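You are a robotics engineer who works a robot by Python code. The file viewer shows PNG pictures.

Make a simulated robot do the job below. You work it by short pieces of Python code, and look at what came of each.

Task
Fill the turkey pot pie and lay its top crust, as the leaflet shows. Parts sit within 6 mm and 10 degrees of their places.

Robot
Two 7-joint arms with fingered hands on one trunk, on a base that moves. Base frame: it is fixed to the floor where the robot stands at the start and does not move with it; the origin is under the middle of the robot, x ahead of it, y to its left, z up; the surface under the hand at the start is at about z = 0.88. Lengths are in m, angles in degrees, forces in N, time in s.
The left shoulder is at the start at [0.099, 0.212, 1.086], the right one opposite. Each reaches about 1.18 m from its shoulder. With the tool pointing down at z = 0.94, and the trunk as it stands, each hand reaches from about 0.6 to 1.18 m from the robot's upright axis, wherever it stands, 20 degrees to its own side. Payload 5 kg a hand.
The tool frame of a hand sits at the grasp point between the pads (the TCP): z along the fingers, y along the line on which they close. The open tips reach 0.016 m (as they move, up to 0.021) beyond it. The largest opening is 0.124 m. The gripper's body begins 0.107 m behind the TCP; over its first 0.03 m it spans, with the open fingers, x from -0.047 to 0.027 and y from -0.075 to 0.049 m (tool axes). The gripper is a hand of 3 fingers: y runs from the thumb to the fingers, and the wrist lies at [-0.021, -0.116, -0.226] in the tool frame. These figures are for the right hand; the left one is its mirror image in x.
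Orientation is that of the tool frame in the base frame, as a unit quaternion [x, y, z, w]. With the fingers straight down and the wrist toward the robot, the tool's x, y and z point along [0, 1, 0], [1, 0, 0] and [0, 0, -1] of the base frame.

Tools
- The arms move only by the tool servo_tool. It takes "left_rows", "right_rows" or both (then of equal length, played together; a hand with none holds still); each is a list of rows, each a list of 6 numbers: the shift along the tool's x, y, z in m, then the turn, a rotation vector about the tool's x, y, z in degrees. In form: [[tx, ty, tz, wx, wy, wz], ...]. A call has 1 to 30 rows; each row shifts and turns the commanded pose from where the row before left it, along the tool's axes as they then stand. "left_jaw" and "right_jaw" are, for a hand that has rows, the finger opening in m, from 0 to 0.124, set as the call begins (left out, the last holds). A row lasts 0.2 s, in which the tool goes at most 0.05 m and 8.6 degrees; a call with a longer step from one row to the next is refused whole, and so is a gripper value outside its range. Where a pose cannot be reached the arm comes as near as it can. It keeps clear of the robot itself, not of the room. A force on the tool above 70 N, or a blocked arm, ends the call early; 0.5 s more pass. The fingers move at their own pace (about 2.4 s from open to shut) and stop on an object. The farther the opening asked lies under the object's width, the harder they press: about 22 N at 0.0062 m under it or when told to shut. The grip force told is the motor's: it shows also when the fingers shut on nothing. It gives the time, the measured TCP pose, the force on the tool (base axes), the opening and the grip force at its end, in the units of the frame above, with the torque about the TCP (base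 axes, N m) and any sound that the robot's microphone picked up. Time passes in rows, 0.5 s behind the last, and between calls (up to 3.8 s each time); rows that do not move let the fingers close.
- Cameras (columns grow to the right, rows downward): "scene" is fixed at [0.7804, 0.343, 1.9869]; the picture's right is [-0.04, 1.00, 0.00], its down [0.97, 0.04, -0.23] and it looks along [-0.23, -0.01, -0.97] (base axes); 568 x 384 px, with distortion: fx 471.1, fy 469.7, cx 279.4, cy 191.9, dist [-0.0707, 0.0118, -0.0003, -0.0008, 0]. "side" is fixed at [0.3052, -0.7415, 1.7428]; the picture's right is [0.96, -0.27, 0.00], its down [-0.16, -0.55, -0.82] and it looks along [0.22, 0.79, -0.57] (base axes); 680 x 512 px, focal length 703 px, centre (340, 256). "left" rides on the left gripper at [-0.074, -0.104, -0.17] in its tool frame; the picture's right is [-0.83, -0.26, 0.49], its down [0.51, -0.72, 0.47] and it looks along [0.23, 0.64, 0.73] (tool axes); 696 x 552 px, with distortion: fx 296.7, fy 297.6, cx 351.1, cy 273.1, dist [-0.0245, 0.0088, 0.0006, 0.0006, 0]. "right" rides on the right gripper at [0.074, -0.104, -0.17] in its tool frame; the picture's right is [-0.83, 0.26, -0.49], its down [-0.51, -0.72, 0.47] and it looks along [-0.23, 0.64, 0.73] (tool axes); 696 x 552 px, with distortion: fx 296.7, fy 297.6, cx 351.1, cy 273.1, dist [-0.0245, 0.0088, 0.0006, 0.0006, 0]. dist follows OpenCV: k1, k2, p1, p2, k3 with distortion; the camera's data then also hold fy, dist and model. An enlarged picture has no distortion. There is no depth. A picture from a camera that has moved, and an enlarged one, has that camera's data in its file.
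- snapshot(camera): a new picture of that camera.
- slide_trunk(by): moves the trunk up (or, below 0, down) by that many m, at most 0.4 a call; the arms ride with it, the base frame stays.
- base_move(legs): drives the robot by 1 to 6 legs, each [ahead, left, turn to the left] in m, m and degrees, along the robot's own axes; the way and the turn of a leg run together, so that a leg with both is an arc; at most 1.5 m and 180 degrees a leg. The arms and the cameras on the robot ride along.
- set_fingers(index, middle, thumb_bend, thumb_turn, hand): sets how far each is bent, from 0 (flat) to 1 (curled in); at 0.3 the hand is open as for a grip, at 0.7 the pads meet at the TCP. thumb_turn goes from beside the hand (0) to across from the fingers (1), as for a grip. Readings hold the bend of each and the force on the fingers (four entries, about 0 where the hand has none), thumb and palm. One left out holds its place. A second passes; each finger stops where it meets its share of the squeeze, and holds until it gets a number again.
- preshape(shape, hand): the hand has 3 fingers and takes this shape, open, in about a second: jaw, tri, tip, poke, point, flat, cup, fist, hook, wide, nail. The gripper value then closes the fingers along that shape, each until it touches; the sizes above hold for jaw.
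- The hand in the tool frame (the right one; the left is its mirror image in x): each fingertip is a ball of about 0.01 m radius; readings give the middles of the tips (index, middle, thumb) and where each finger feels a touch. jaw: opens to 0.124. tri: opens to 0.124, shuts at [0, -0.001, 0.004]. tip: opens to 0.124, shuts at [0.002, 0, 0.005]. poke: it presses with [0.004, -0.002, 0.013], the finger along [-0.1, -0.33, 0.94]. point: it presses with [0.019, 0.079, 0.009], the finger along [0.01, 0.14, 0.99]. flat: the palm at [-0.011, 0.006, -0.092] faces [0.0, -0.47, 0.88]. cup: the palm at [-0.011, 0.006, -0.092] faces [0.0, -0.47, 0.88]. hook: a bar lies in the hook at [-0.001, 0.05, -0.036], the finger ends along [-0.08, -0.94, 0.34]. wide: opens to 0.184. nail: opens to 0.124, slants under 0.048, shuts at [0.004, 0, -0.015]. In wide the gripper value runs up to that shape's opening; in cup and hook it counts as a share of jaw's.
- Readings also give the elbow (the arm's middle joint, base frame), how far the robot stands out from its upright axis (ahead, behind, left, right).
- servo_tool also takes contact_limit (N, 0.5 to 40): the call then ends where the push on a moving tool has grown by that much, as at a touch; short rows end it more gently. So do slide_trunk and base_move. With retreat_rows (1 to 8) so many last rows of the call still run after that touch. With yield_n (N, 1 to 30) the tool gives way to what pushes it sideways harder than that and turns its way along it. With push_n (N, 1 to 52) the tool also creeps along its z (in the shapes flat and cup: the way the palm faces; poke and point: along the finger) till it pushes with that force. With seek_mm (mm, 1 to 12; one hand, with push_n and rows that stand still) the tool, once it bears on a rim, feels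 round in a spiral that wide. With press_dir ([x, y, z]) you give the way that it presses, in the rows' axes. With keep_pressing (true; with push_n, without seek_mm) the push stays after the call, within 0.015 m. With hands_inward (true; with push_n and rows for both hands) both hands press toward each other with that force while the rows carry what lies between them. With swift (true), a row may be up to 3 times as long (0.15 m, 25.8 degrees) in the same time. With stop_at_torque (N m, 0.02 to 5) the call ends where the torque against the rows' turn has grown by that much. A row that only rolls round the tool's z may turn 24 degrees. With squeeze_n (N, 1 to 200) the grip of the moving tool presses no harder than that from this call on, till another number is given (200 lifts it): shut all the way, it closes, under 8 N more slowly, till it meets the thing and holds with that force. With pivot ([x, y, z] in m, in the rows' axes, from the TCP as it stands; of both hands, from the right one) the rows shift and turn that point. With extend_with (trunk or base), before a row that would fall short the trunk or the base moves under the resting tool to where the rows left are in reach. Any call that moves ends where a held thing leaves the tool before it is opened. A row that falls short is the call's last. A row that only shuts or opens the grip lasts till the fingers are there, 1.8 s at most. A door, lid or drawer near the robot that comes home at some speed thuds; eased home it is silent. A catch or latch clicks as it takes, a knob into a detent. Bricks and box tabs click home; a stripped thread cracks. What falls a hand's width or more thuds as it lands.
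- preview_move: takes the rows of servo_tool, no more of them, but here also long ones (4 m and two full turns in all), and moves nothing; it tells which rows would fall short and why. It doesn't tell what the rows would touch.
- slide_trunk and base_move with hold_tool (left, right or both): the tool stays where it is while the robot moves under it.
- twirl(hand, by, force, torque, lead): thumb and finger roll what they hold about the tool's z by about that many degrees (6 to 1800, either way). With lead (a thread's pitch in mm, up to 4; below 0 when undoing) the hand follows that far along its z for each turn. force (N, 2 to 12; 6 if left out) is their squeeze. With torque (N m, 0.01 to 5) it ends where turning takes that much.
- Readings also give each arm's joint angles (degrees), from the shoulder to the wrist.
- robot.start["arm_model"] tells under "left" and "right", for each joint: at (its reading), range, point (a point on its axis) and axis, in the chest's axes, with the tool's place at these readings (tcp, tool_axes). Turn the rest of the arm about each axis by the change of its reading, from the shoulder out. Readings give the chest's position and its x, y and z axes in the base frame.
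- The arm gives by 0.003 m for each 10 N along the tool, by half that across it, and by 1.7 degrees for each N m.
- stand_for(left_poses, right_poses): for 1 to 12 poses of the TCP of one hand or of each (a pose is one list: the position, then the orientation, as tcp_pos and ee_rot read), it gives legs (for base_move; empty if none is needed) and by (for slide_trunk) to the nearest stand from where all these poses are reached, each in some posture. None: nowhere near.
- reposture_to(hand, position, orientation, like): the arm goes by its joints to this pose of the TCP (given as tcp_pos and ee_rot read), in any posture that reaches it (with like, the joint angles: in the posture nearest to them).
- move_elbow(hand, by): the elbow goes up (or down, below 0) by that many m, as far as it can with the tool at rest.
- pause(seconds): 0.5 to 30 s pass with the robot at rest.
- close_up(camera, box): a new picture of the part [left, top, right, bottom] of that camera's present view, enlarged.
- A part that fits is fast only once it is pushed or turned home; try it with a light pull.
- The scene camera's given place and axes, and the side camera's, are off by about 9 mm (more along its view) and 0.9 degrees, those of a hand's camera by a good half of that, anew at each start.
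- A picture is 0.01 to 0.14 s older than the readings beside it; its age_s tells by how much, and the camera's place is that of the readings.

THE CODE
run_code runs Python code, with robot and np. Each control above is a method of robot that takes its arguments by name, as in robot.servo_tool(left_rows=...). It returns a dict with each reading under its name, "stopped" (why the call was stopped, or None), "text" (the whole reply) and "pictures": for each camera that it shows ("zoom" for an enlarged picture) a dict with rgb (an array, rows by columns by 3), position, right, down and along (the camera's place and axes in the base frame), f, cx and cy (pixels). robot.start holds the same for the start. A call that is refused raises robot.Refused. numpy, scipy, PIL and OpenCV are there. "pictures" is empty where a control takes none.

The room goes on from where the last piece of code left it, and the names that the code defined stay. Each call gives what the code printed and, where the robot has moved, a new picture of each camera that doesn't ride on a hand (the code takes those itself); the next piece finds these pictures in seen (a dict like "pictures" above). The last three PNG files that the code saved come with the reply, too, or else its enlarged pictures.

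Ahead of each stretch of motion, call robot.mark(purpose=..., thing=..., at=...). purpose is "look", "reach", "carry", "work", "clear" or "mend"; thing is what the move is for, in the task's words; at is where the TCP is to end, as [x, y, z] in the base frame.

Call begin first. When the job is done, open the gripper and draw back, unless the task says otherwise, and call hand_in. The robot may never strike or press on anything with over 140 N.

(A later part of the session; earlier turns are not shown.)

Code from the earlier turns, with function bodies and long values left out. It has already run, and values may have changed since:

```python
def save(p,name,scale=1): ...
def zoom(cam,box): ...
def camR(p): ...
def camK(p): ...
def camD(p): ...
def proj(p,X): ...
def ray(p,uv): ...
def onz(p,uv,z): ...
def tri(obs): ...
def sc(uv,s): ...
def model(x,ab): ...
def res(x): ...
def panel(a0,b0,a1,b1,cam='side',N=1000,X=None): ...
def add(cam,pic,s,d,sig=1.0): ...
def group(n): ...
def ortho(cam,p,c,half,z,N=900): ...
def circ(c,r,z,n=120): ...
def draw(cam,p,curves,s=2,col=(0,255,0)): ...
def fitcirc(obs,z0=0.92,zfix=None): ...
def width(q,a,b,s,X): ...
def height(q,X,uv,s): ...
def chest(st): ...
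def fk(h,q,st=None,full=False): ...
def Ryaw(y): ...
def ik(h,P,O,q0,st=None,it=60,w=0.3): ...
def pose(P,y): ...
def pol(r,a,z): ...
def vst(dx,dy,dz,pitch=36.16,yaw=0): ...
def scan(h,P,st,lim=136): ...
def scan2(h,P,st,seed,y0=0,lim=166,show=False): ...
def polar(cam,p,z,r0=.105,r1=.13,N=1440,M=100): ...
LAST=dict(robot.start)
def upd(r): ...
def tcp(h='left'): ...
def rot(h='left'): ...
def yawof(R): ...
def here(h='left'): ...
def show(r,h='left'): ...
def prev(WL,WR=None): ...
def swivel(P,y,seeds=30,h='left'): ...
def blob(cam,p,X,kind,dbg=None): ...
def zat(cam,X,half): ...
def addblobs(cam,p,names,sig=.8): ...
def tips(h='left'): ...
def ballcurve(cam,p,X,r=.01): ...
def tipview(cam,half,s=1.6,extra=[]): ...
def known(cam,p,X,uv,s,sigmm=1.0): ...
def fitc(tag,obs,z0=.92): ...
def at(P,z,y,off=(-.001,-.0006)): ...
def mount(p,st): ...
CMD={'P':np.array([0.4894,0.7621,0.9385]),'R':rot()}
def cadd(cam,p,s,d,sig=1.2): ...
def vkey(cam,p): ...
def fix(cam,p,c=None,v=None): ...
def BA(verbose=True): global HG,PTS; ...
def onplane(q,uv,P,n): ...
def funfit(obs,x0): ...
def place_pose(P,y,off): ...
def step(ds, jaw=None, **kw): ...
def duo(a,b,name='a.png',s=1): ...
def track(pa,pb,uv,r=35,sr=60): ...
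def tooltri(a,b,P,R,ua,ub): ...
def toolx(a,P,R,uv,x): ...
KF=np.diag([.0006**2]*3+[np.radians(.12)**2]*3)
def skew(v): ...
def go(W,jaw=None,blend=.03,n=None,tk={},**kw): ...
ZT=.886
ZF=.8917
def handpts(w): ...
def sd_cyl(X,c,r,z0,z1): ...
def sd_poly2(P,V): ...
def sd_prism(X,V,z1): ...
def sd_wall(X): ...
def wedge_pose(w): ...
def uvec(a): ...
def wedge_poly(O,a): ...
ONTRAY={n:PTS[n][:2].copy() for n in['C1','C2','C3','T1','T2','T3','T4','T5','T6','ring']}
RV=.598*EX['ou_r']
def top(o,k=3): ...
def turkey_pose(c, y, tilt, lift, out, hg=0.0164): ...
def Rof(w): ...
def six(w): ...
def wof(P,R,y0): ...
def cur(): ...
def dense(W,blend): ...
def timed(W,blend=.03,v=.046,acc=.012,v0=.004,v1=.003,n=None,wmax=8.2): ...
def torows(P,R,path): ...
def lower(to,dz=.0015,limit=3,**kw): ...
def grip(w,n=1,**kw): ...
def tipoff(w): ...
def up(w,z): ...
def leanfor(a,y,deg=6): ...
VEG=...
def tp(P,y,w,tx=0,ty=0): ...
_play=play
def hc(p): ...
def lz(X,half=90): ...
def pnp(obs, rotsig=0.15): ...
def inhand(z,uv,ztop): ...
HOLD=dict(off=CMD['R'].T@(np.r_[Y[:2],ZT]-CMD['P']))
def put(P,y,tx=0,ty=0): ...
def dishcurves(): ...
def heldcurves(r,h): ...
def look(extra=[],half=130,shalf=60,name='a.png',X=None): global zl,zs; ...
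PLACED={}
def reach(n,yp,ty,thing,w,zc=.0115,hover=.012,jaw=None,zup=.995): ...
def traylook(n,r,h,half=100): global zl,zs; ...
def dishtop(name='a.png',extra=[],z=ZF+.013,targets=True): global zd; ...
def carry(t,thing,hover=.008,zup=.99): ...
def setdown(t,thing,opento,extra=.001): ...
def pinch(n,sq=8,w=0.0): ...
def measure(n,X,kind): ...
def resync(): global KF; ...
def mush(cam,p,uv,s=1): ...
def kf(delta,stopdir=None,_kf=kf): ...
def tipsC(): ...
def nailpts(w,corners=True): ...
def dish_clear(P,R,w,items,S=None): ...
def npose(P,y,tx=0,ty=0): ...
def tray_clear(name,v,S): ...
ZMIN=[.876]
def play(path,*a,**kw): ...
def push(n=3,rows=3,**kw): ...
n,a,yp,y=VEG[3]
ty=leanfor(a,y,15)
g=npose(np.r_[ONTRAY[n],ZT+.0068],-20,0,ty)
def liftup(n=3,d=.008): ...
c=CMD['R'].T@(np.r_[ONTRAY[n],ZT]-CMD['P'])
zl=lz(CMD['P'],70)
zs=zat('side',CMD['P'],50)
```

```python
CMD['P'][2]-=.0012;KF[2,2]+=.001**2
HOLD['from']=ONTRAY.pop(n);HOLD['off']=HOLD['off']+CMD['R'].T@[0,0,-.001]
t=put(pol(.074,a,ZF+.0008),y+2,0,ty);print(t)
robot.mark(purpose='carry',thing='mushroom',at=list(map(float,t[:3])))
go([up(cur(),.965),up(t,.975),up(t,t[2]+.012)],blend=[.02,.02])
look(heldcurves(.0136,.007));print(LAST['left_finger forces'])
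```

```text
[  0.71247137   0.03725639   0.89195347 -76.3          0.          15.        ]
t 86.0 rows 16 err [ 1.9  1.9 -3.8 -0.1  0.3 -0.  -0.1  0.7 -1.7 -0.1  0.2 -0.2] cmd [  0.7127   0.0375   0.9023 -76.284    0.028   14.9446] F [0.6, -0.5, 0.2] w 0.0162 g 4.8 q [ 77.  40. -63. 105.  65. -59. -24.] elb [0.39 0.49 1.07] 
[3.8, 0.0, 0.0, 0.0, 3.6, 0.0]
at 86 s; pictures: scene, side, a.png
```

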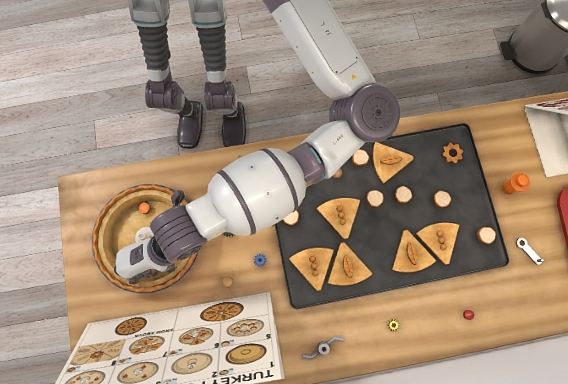

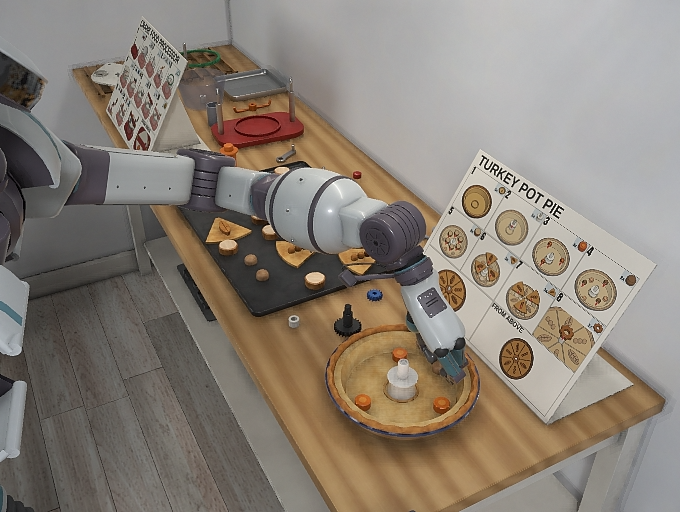

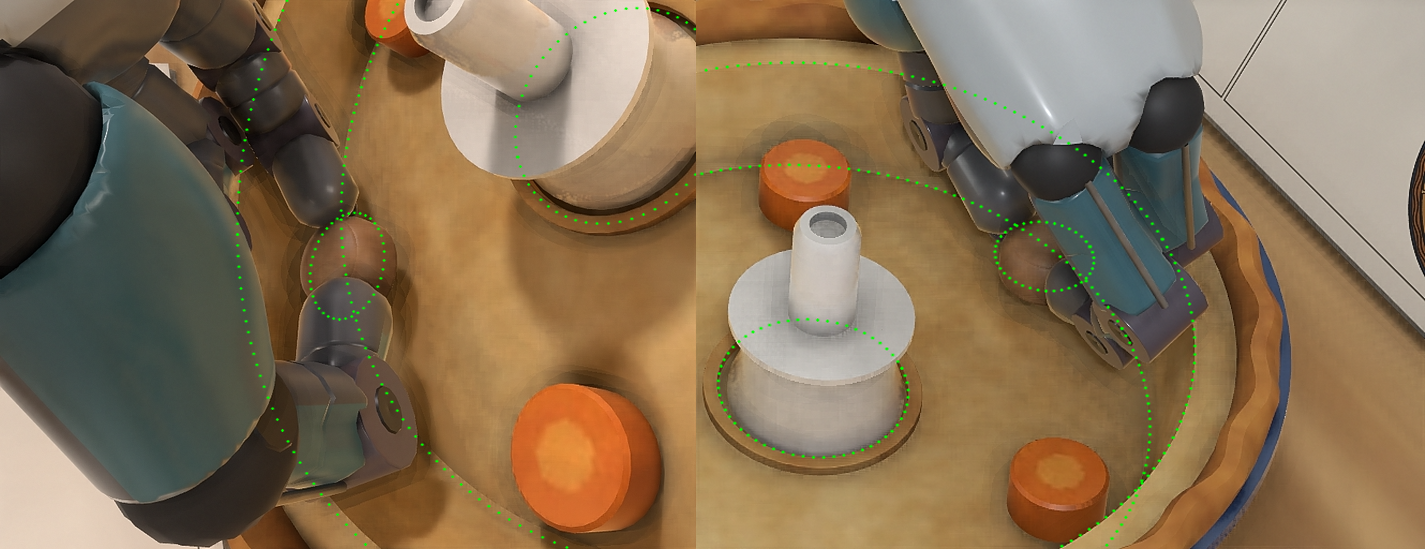

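```python
CMD['P'][2]-=.001
lower(up(t,t[2]-.001),dz=.002,limit=2.2)
print(LAST['left_finger forces'],LAST['left_touch'],LAST['left_ft_torque'])
look(heldcurves(.0136,.007))
```

```text
t 87.6 rows 6 err [ 0.7  0.2  2.  -0.2  0.3 -0.1 -1.   0.5  3.5 -0.1  0.2 -0.2] cmd [  0.7124   0.0373   0.892  -76.3069  -0.0316  14.9751] F [0.4, 0.4, -0.4] w 0.0172 g 5.0 q [ 77.  40. -63. 105.  65. -59. -24.] elb [0.38 0.49 1.07] 
[4.8, 0.0, 0.0, 0.0, 4.6, 0.0] [[-0.0006, 0.0096, -0.0076], None, [-0.0036, -0.0148, -0.0116]] [0.0, 0.01, -0.03]
at 88 s; pictures: scene, side, a.png
```

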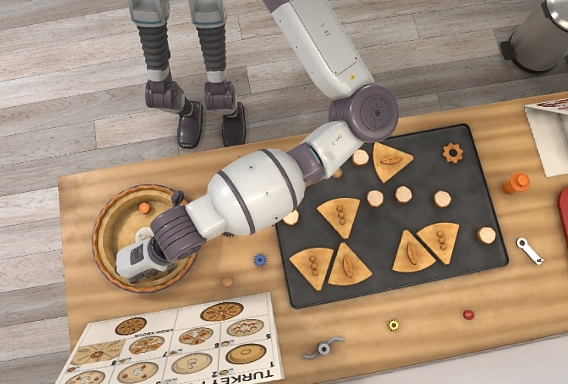

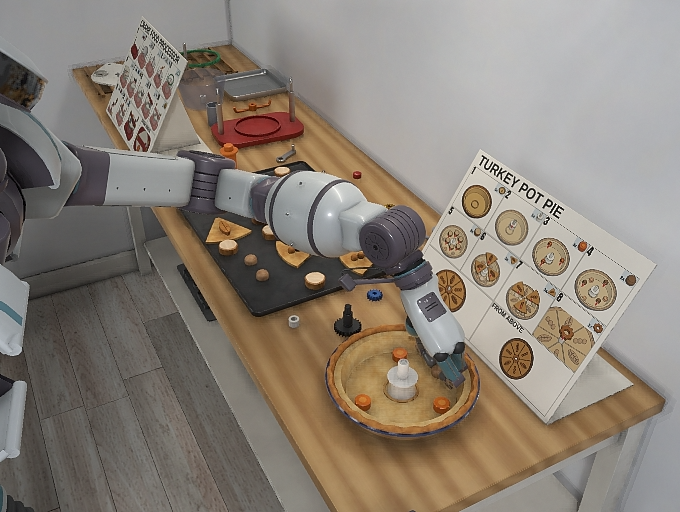

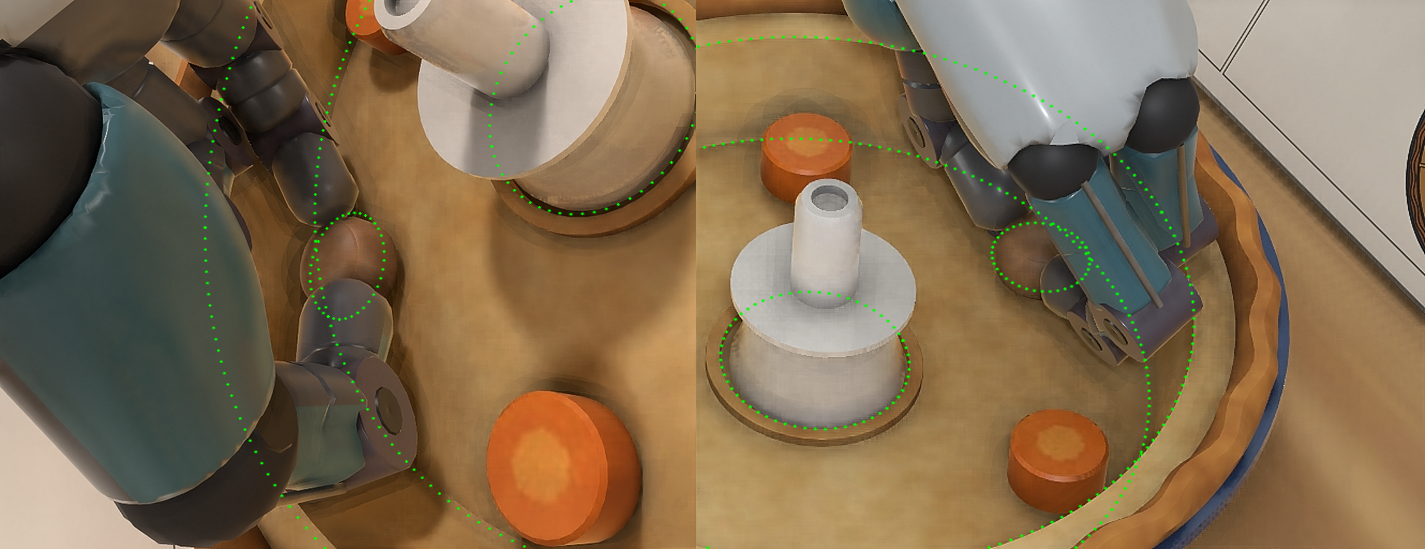

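```python
robot.mark(purpose='clear',thing='mushroom',at=list(map(float,up(t,.97)[:3])))
grip(.0245)
def nreach(n,yp,ty,thing,hover=.003,jaw=None):
    g=npose(np.r_[ONTRAY[n],ZT+.0068],yp,0,ty)
    robot.mark(purpose='reach',thing=thing,at=list(map(float,g[:3])))
    go([up(cur(),.98),up(g,.955),up(g,g[2]+hover)],blend=[.02,.02],jaw=jaw);return g
n,a,yp,y=VEG[4];ty=leanfor(a,y,15)
g=nreach(n,-130,ty,'mushroom',hover=.02)
dishtop(z=ZF+.007);traylook(n,.0136,.007)
```

```text
t 88.9 grip 0.0244 0.1 F [-0.4, 0.8, -0.6] tips [-0.0051, 0.0224, -0.0153] [-0.0028, -0.0232, -0.0165] [0.0, 0.3, 0.0, 0.0, 0.0, 0.0] None 
t 92.7 rows 17 err [ 0.  -1.   2.3  0.2  0.2  0.1 -2.  -1.6  3.3  0.   0.1  0.1] cmd [   0.4731    0.3979    0.9032 -129.976     0.0099  -15.0587] F [-0.1, -0.7, 0.1] w 0.0248 g 0.2 q [  71.   69.  -59.  105.  110. -102.  -89.] elb [0.22 0.65 1.16]
at 93 s; pictures: scene, side, a.png, b.png
```

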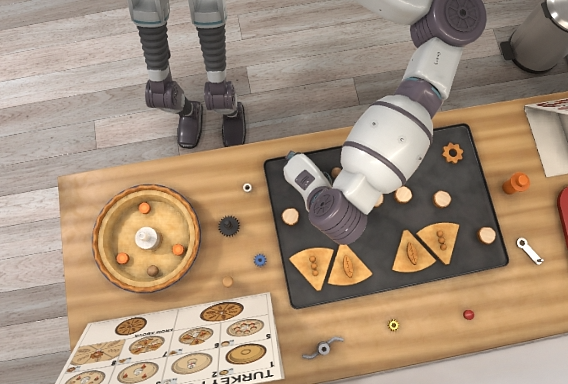

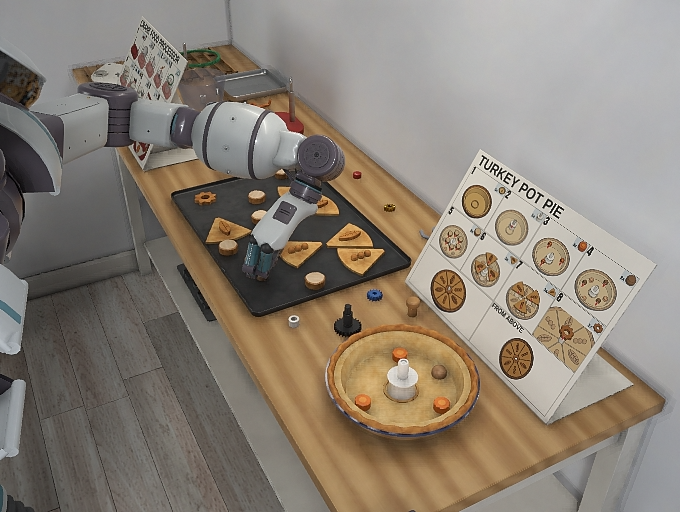

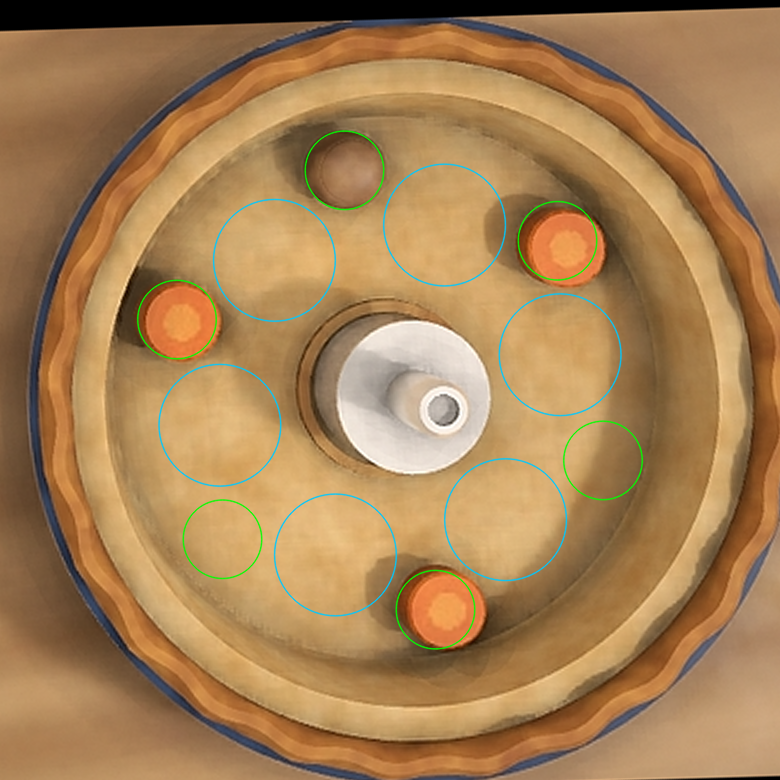

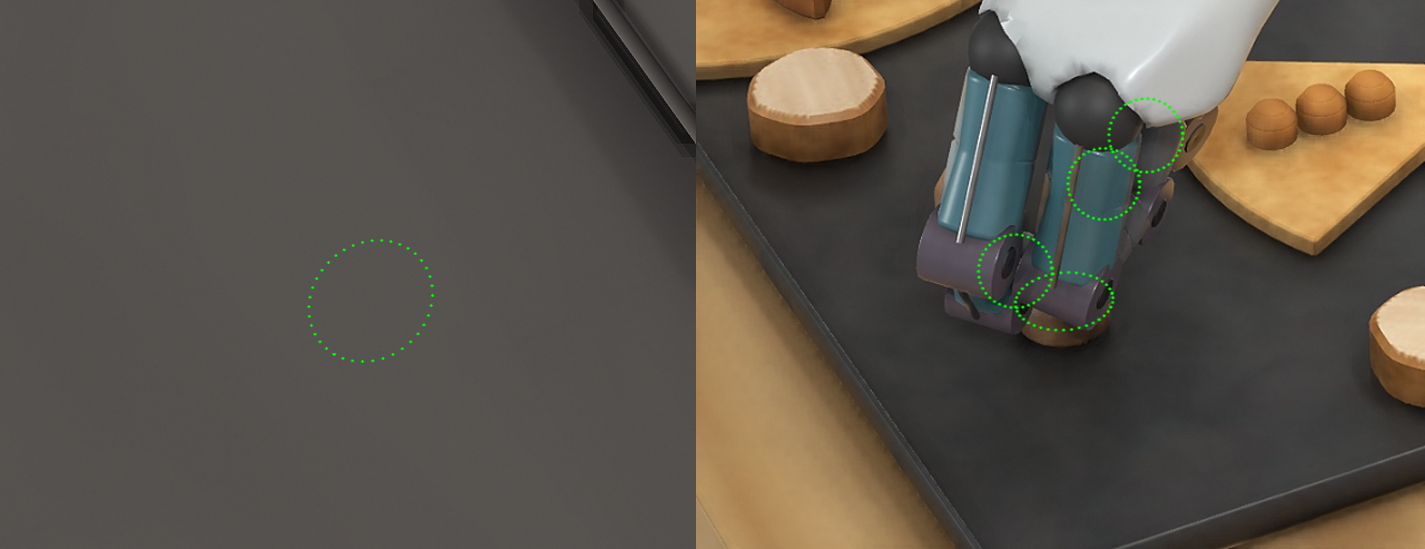

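```python
PLACED['M1']=pol(RV,11.7,0)[:2]+[-.0005,-.0003]
def npick(n,g,jaw=.034,sq=5):
    go([up(g,g[2]+.0015)],jaw=jaw,tail=0)
    push(3,rows=2);r=push(3,rows=1,left_jaw=0.0,squeeze_n=sq)
    c=CMD['R'].T@(np.r_[ONTRAY[n],ZT-.001]-CMD['P']);t=r['left_fingertips'];c[1]=(t[0][1]+t[2][1])/2+.0004;HOLD.update(off=c,name=n);print(c)
npick(n,g)
robot.mark(purpose='carry',thing='mushroom',at=list(map(float,pol(RV,a,.89))))
r=liftup()
zs=zat('side',CMD['P'],50);z2=zat('scene',CMD['P'],50);duo(draw('scene',z2,heldcurves(.0136,.007),1),draw('side',zs,heldcurves(.0136,.007),1))
```

```text
t 93.7 rows 3 err [ 0.4 -0.4  2.6  0.2  0.1  0.  -1.8 -2.6  4.  -0.   0.2  0.1] cmd [   0.4732    0.3979    0.8846 -129.9858    0.0043  -15.0435] F [0.1, 0.1, -0.1] w 0.0331 g 0.1 q [  70.   68.  -61.  104.  109. -101.  -90.] elb [0.22 0.64 1.16] 
t 94.6 push tcp [0.474, 0.3974, 0.8835] dz -2.8 w 0.0331 0.1 F [-0.5, 0.4, -0.1] [-0.04, -0.14, -0.22] tips [-0.004, 0.0269, -0.0131] [-0.0029, -0.0266, -0.0164] [0.0, 0.1, 0.1, 0.1, 0.1, 0.1] None  []
t 96.5 push tcp [0.4742, 0.3973, 0.8832] dz -0.3 w 0.0183 5.4 F [0.4, -0.9, 2.4] None tips [-0.0053, 0.0172, -0.0146] [-0.0037, -0.0219, -0.0154] [4.5, 0.0, 0.0, 0.0, 5.1, 0.0] [[-0.0041, 0.011, -0.0076], None, [-0.0035, -0.0143, -0.0074]]  []
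[-0.00126969 -0.00195    -0.0013944 ]
t 97.6 rows 3 err [-0.4 -0.1 -1.5  0.1  0.  -0.  -1.9 -0.3 -1.1 -0.   0.1  0.1] cmd [   0.4729    0.3978    0.9068 -129.9759    0.0133  -15.0749] F [-0.1, -0.5, 0.8] w 0.0177 g 2.9 q [  71.   69.  -60.  105.  110. -102.  -89.] elb [0.22 0.65 1.17] 
  tips [-0.0051, 0.0179, -0.0143] [-0.0037, -0.0219, -0.0154] [2.3, 0.1, 0.0, 0.1, 2.4, 0.0] [[-0.0044, 0.0092, -0.009], None, [-0.0034, -0.0145, -0.0093]]
at 98 s; pictures: scene, side, a.png
```

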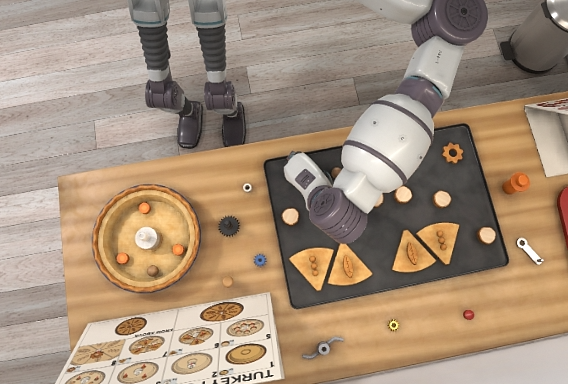

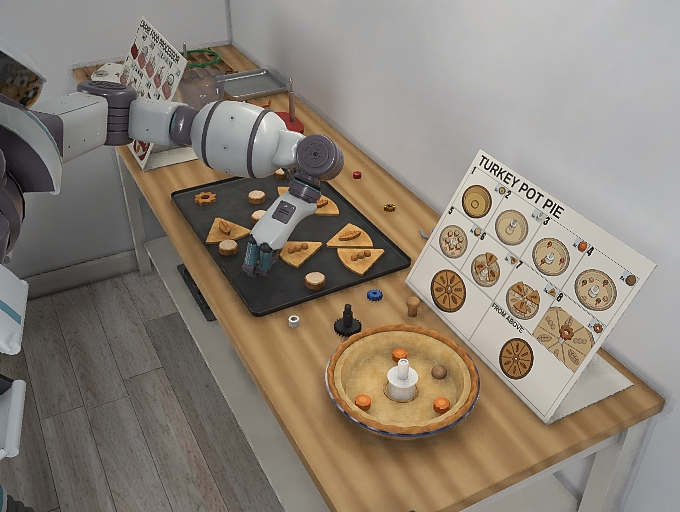

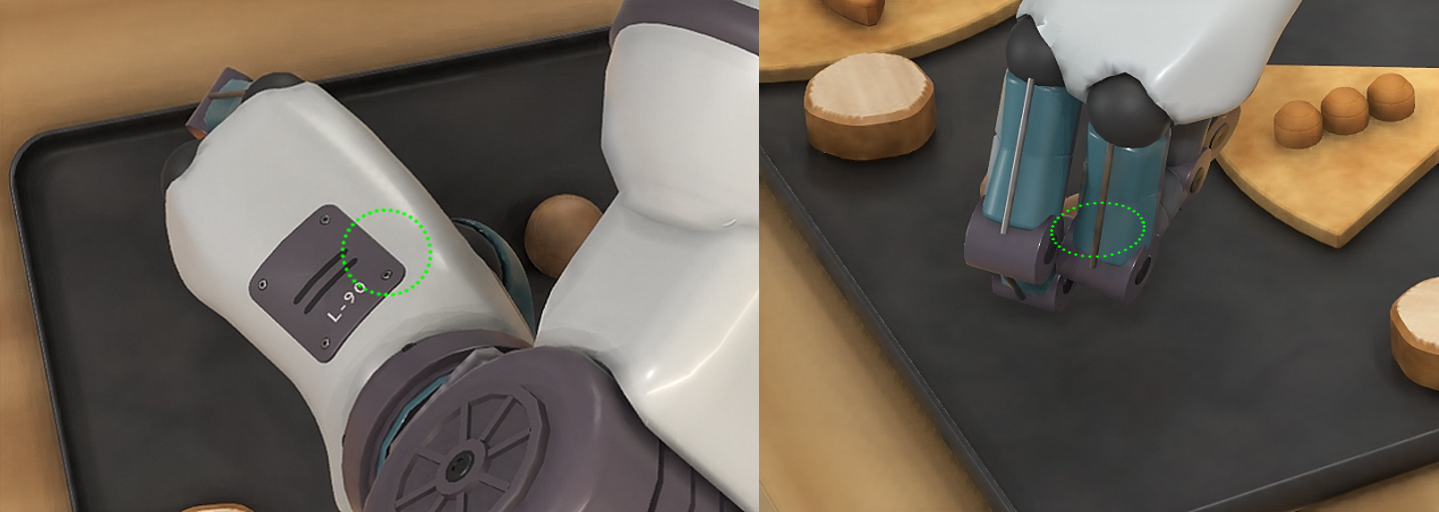

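```python
HOLD['from']=ONTRAY.pop(n)
t=put(pol(.0745,a,ZF+.0008),y-1.5,0,ty);print(t)
robot.mark(purpose='carry',thing='mushroom',at=list(map(float,t[:3])))
go([up(cur(),.965),up(t,.975),up(t,t[2]+.010)],blend=[.02,.02])
look(heldcurves(.0136,.007));print(LAST['left_finger forces'],LAST['left_touch'])
```

```text
[   0.58349217    0.07706086    0.89082449 -139.8           0.          -15.        ]
t 101.1 rows 15 err [ 1.1  0.3 -0.7 -0.1 -0.   0.3 -0.6  0.9 -0.4 -0.3 -0.   0.3] cmd [   0.5836    0.0772    0.9007 -139.7761   -0.0059  -14.9933] F [0.1, 0.7, -0.2] w 0.0163 g 3.1 q [  87.   32.  -74.   91.  107. -100.  -75.] elb [0.45 0.44 1.11] 
[2.9, 0.0, 0.0, 0.1, 2.8, 0.0] [[-0.0047, 0.0104, -0.0079], None, [-0.0041, -0.0137, -0.0071]]
at 101 s; pictures: scene, side, a.png
```

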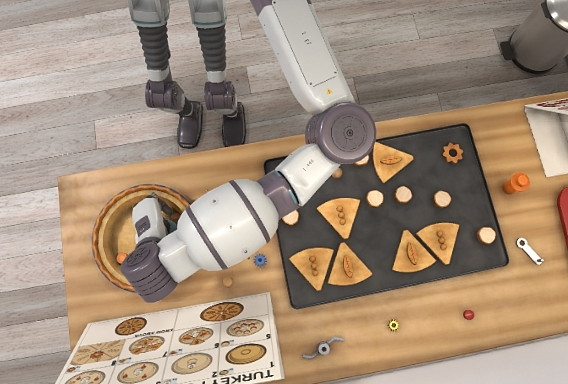

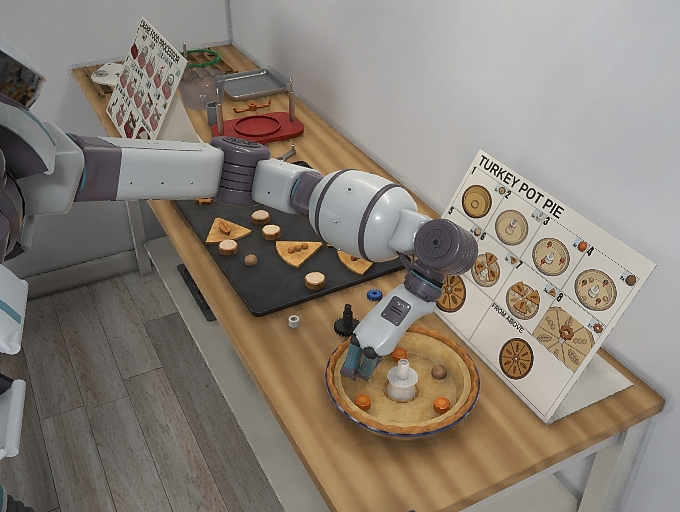

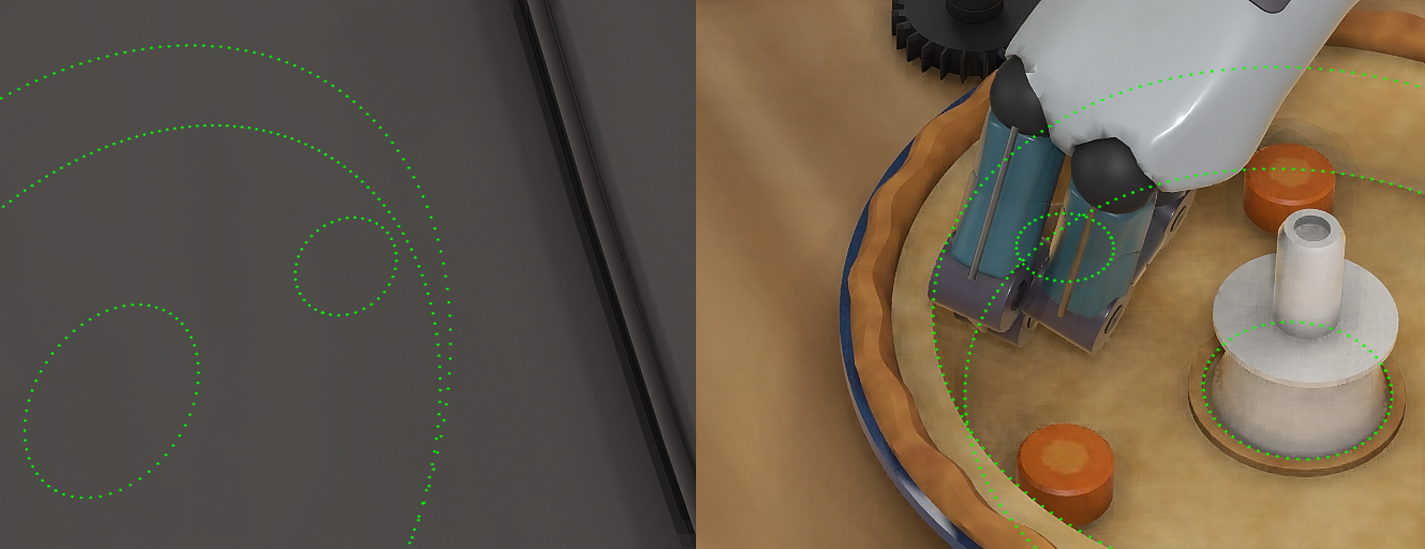

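```python
lower(up(t,t[2]-.0005),dz=.002,limit=2.2)
robot.mark(purpose='clear',thing='mushroom',at=list(map(float,up(t,.97)[:3])))
grip(.0245)
n,a,yp,y=VEG[5];ty=leanfor(a,y,15)
g=nreach(n,-10,ty,'mushroom',hover=.02)
dishtop(z=ZF+.007);traylook(n,.0136,.007)
```

```text
t 103.0 rows 6 err [ 1.6 -1.4  0.  -0.1 -0.1  0.3 -1.6 -0.1  1.1 -0.2 -0.   0.2] cmd [   0.5835    0.077     0.8916 -139.7827   -0.0048  -14.985 ] F [-0.4, -0.4, 0.6] w 0.0169 g 2.6 q [ 86.  32. -74.  90. 107. -99. -76.] elb [0.44 0.44 1.11] STOP stopped in row 6 (left hand): the force on the tool changed 
t 104.3 grip 0.0242 0.0 F [-0.7, 0.1, 0.3] tips [-0.005, 0.0217, -0.0139] [-0.0032, -0.0236, -0.0161] [0.0, 0.1, 0.0, 0.0, 0.1, 0.0] None 
t 109.4 rows 23 err [-0.8  0.9  1.5 -0.  -0.  -0.1 -0.5  0.   2.3 -0.1 -0.2 -0.2] cmd [  0.4615   0.4588   0.903  -10.0096  -0.0024 -14.9918] F [-0.1, -0.9, 0.3] w 0.0243 g 0.2 q [ 62. 104. -73. 125.  88. -18.  14.] elb [0.01 0.69 1.36]
at 109 s; pictures: scene, side, a.png, b.png
```

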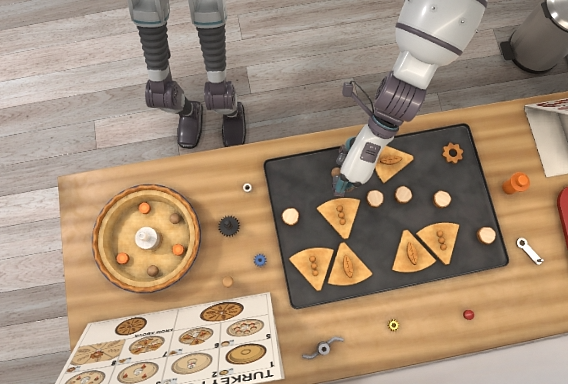

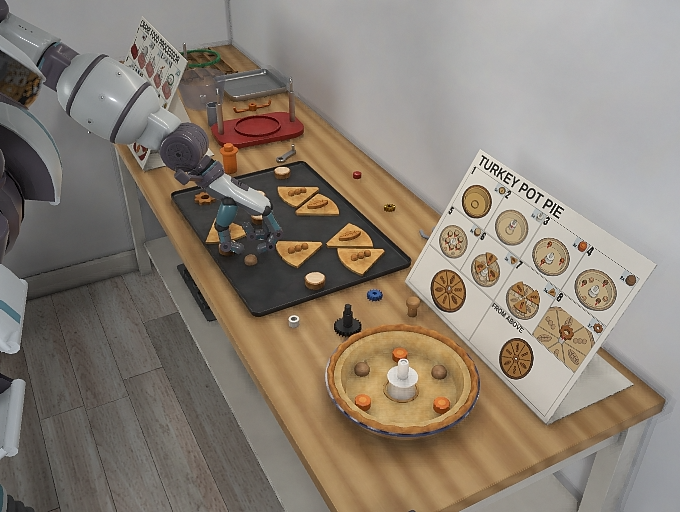

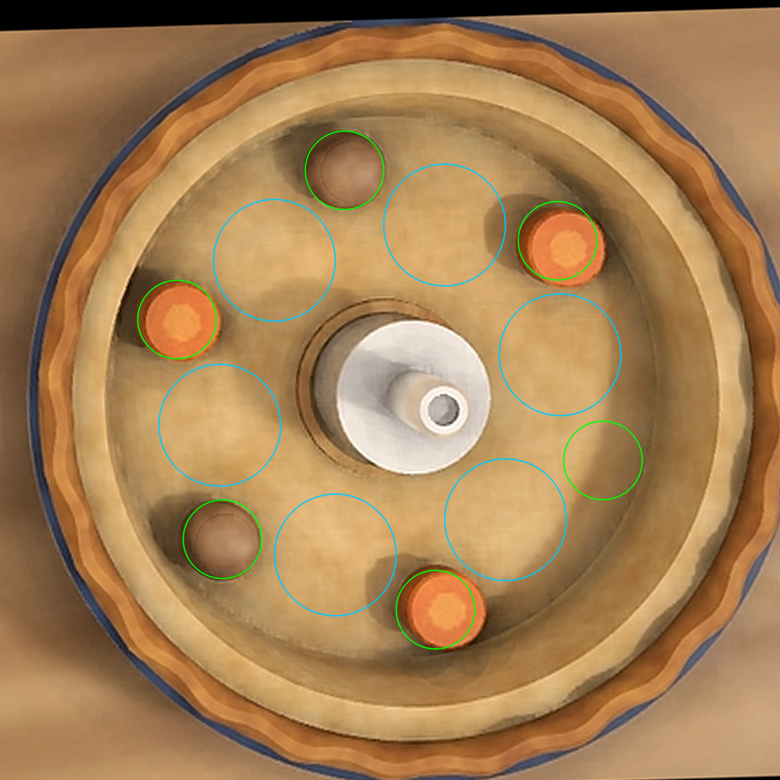

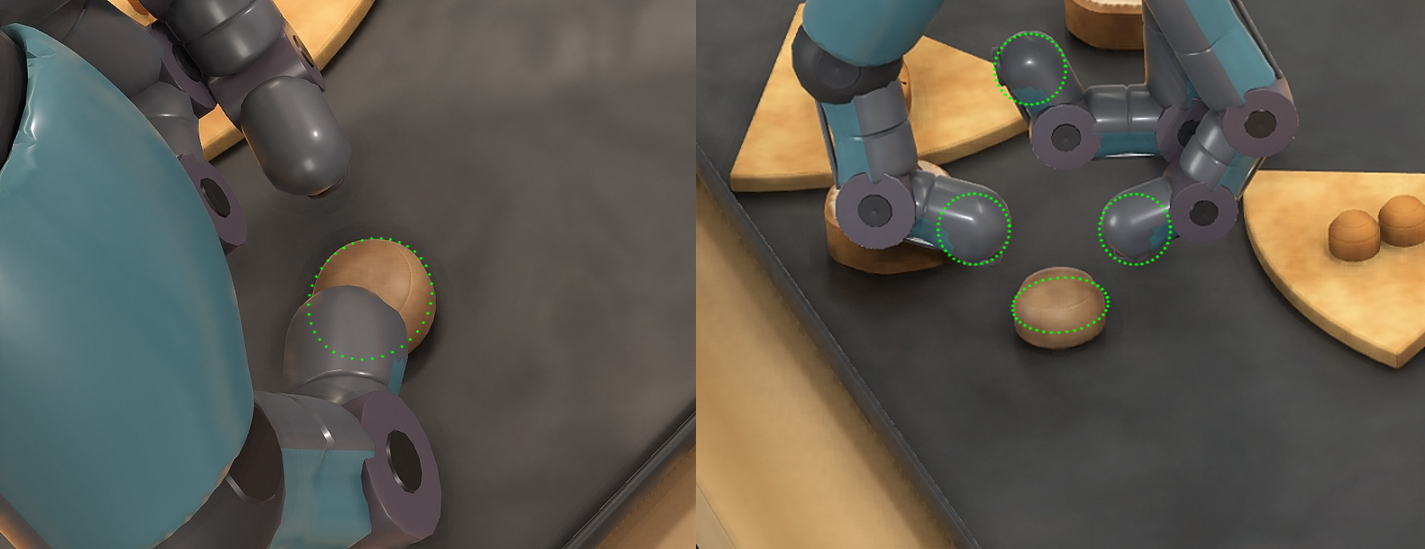

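```python
PLACED['M2']=pol(RV,131.7,0)[:2]
npick(n,g)
t=put(pol(.0745,a,ZF+.0008),y-1.5,0,ty);print(t)
robot.mark(purpose='carry',thing='mushroom',at=list(map(float,t[:3])))
r=liftup()
assert r['left_grip_width']>.014 and not r['stopped']
HOLD['from']=ONTRAY.pop(n)
go([up(cur(),.97),up(t,.985),up(t,t[2]+.010)],blend=[.02,.02])
look(heldcurves(.0136,.007));print(LAST['left_finger forces'],LAST['left_touch'])
```

```text
t 110.4 rows 3 err [-1.4 -0.2  0.3 -0.  -0.  -0.1 -1.7 -0.1  0.8 -0.1 -0.2 -0.2] cmd [  0.4614   0.4588   0.8839 -10.0056  -0.0075 -15.0016] F [0.7, -0.5, -0.4] w 0.0329 g 0.1 q [ 61. 103. -74. 124.  85. -16.  16.] elb [0.02 0.68 1.35] 
t 111.2 push tcp [0.4608, 0.4608, 0.8802] dz -3.8 w 0.0329 0.2 F [-0.2, 0.3, 0.5] [-0.02, -0.01, -0.32] tips [-0.004, 0.027, -0.0138] [-0.0028, -0.0267, -0.0162] [0.1, 0.1, 0.0, 0.0, 0.1, 0.0] None  []
t 113.1 push tcp [0.4606, 0.46, 0.88] dz -0.2 w 0.0203 4.7 F [-0.7, -2.1, 3.6] None tips [-0.0049, 0.018, -0.0148] [-0.0032, -0.022, -0.017] [3.9, 0.0, 0.0, 0.0, 4.8, 0.1] [[-0.0043, 0.0106, -0.0124], None, [-0.0023, -0.0144, -0.0131]]  []
[-0.00197875 -0.0016     -0.00395216]
[  0.61239649  -0.04708222   0.88817036 -19.8          0.         -15.        ]
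t 114.2 rows 3 err [-1.4 -2.4 -2.2  0.1  0.1 -0.1 -1.5 -0.4 -0.2 -0.  -0.2 -0.3] cmd [  0.4609   0.4587   0.9041 -10.0287  -0.0257 -15.0077] F [-0.8, 0.0, 0.1] w 0.0167 g 3.0 q [ 62. 104. -72. 125.  87. -18.  14.] elb [0.01 0.68 1.36] 
  tips [-0.0052, 0.0166, -0.0138] [-0.0037, -0.0221, -0.0163] [2.5, 0.1, 0.1, 0.0, 2.5, 0.0] [[-0.0036, 0.0106, -0.0066], None, [-0.0038, -0.0156, -0.0069]]
t 118.5 rows 19 err [ 0.   1.4 -1.5 -0.1 -0.   0.2 -2.  -0.3 -1.1 -0.2 -0.1  0. ] cmd [  0.6122  -0.047    0.8977 -19.8025   0.0022 -14.9973] F [-0.1, 0.3, -0.6] w 0.015 g 3.1 q [ 74.  38. -69. 120.  38. -68.  62.] elb [0.38 0.48 1.05] 
[3.3, 0.0, 0.0, 0.1, 3.3, 0.0] [[-0.0041, 0.0103, -0.006], None, [-0.0033, -0.0156, -0.0059]]
at 118 s; pictures: scene, side, a.png
```

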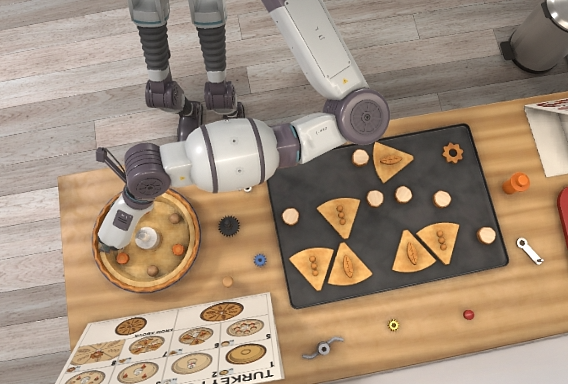

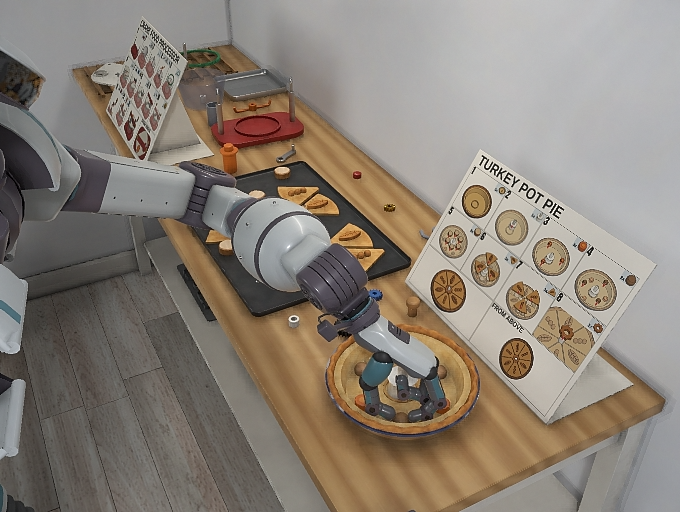

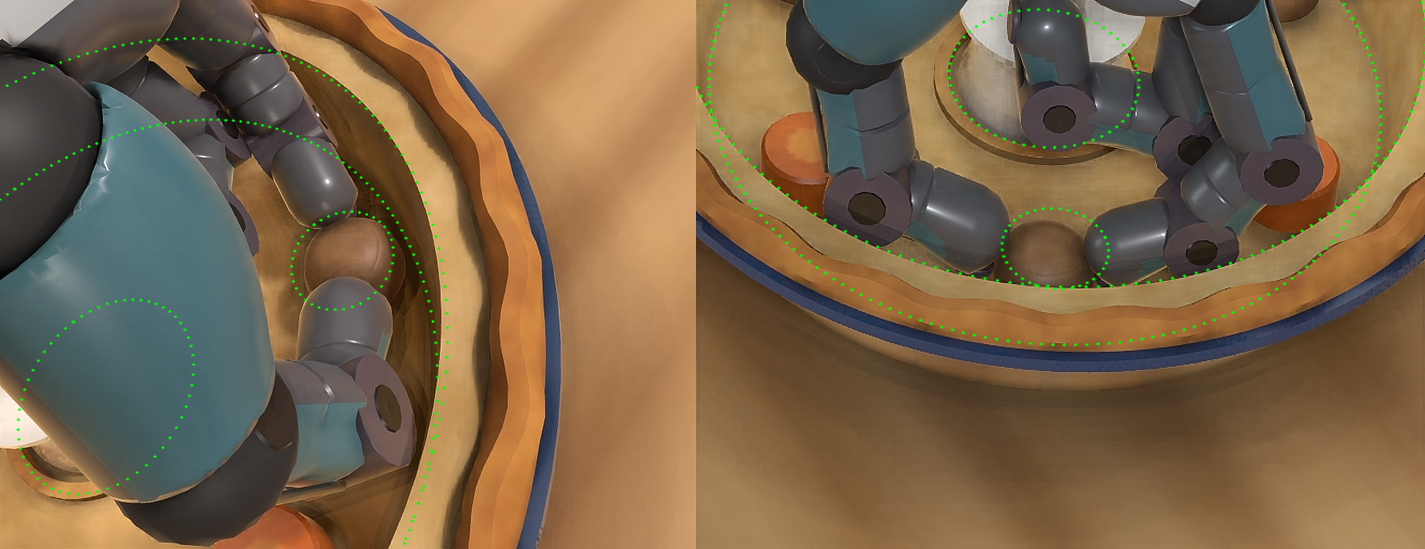

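```python
lower(up(t,t[2]+.003),dz=.0015,limit=2.2)
print(LAST['left_finger forces'],LAST['left_touch']);look(heldcurves(.0136,.007))
```

```text
t 119.7 rows 5 err [ 1.   0.2  1.1 -0.1 -0.   0.2 -1.6 -0.6  1.2 -0.1  0.   0. ] cmd [  0.6124  -0.0471   0.8915 -19.7978  -0.0073 -15.0126] F [-0.6, -0.4, 1.1] w 0.0151 g 3.1 q [ 73.  38. -69. 120.  38. -68.  62.] elb [0.38 0.48 1.05] 
[3.9, 0.0, 0.1, 0.0, 3.7, 0.0] [[-0.004, 0.0096, -0.0057], None, [-0.0044, -0.0152, -0.0061]]
at 120 s; pictures: scene, side, a.png
```

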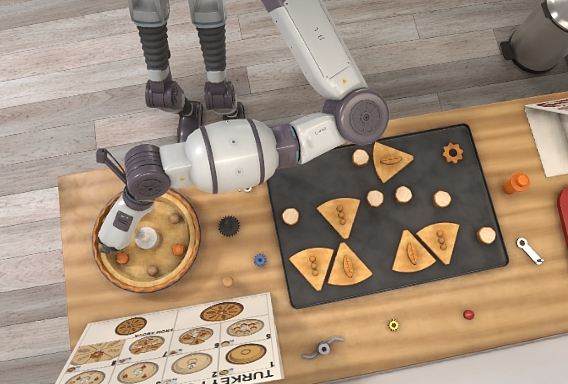

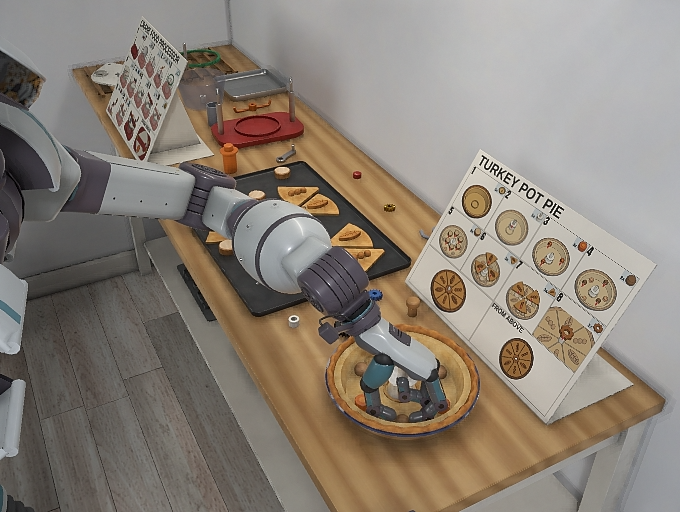

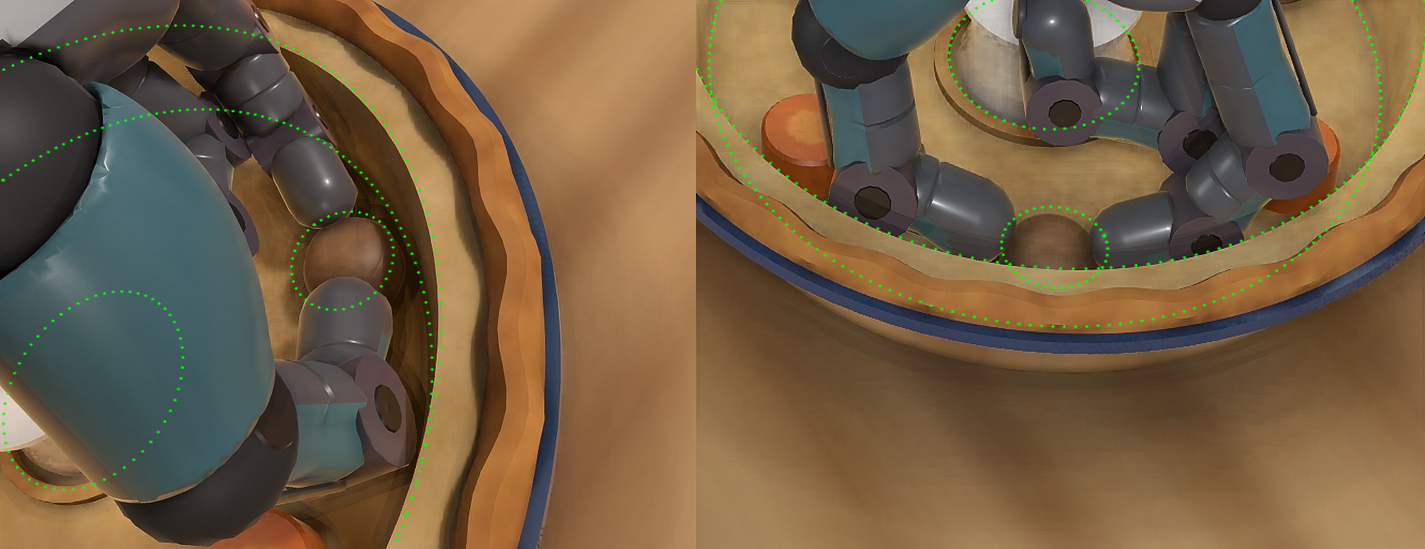

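```python
robot.mark(purpose='clear',thing='mushroom',at=list(map(float,up(t,.98)[:3])))
grip(.0245)
robot.mark(purpose='reach',thing='turkey piece',at=[*map(float,ONTRAY['T1']),.903])
go([up(cur(),.99),(*ONTRAY['T1'],.985,-10,0,0),(*ONTRAY['T1'],.95,-10,0,0)],blend=[.02,.02])
r=upd(robot.preshape(shape='tip',hand='left'));print(r['left_fingertips'])
dishtop(z=ZF+.007)
```

```text
t 121.1 grip 0.0258 0.1 F [-0.5, 0.2, 0.5] tips [-0.0043, 0.0245, -0.0147] [-0.0031, -0.023, -0.0156] [0.0, 0.0, 0.1, 0.0, 0.1, 0.0] None 
t 124.7 rows 16 err [ 0.2  0.  -1.9 -0.2  0.1  0.2 -0.7 -1.  -1.2 -0.4  0.1 -0. ] cmd [ 0.5706  0.3497  0.9496 -9.9943  0.0037 -0.0284] F [-0.3, -0.6, -0.6] w 0.0258 g 0.1 q [ 69.  83. -61. 130.  51. -54.  47.] elb [0.14 0.68 1.24] 
[[0.0003, 0.0694, 0.0045], [0.0131, -0.0036, -0.0572], [0.0002, -0.0711, 0.0037]]
at 126 s; pictures: scene, side, a.png
```

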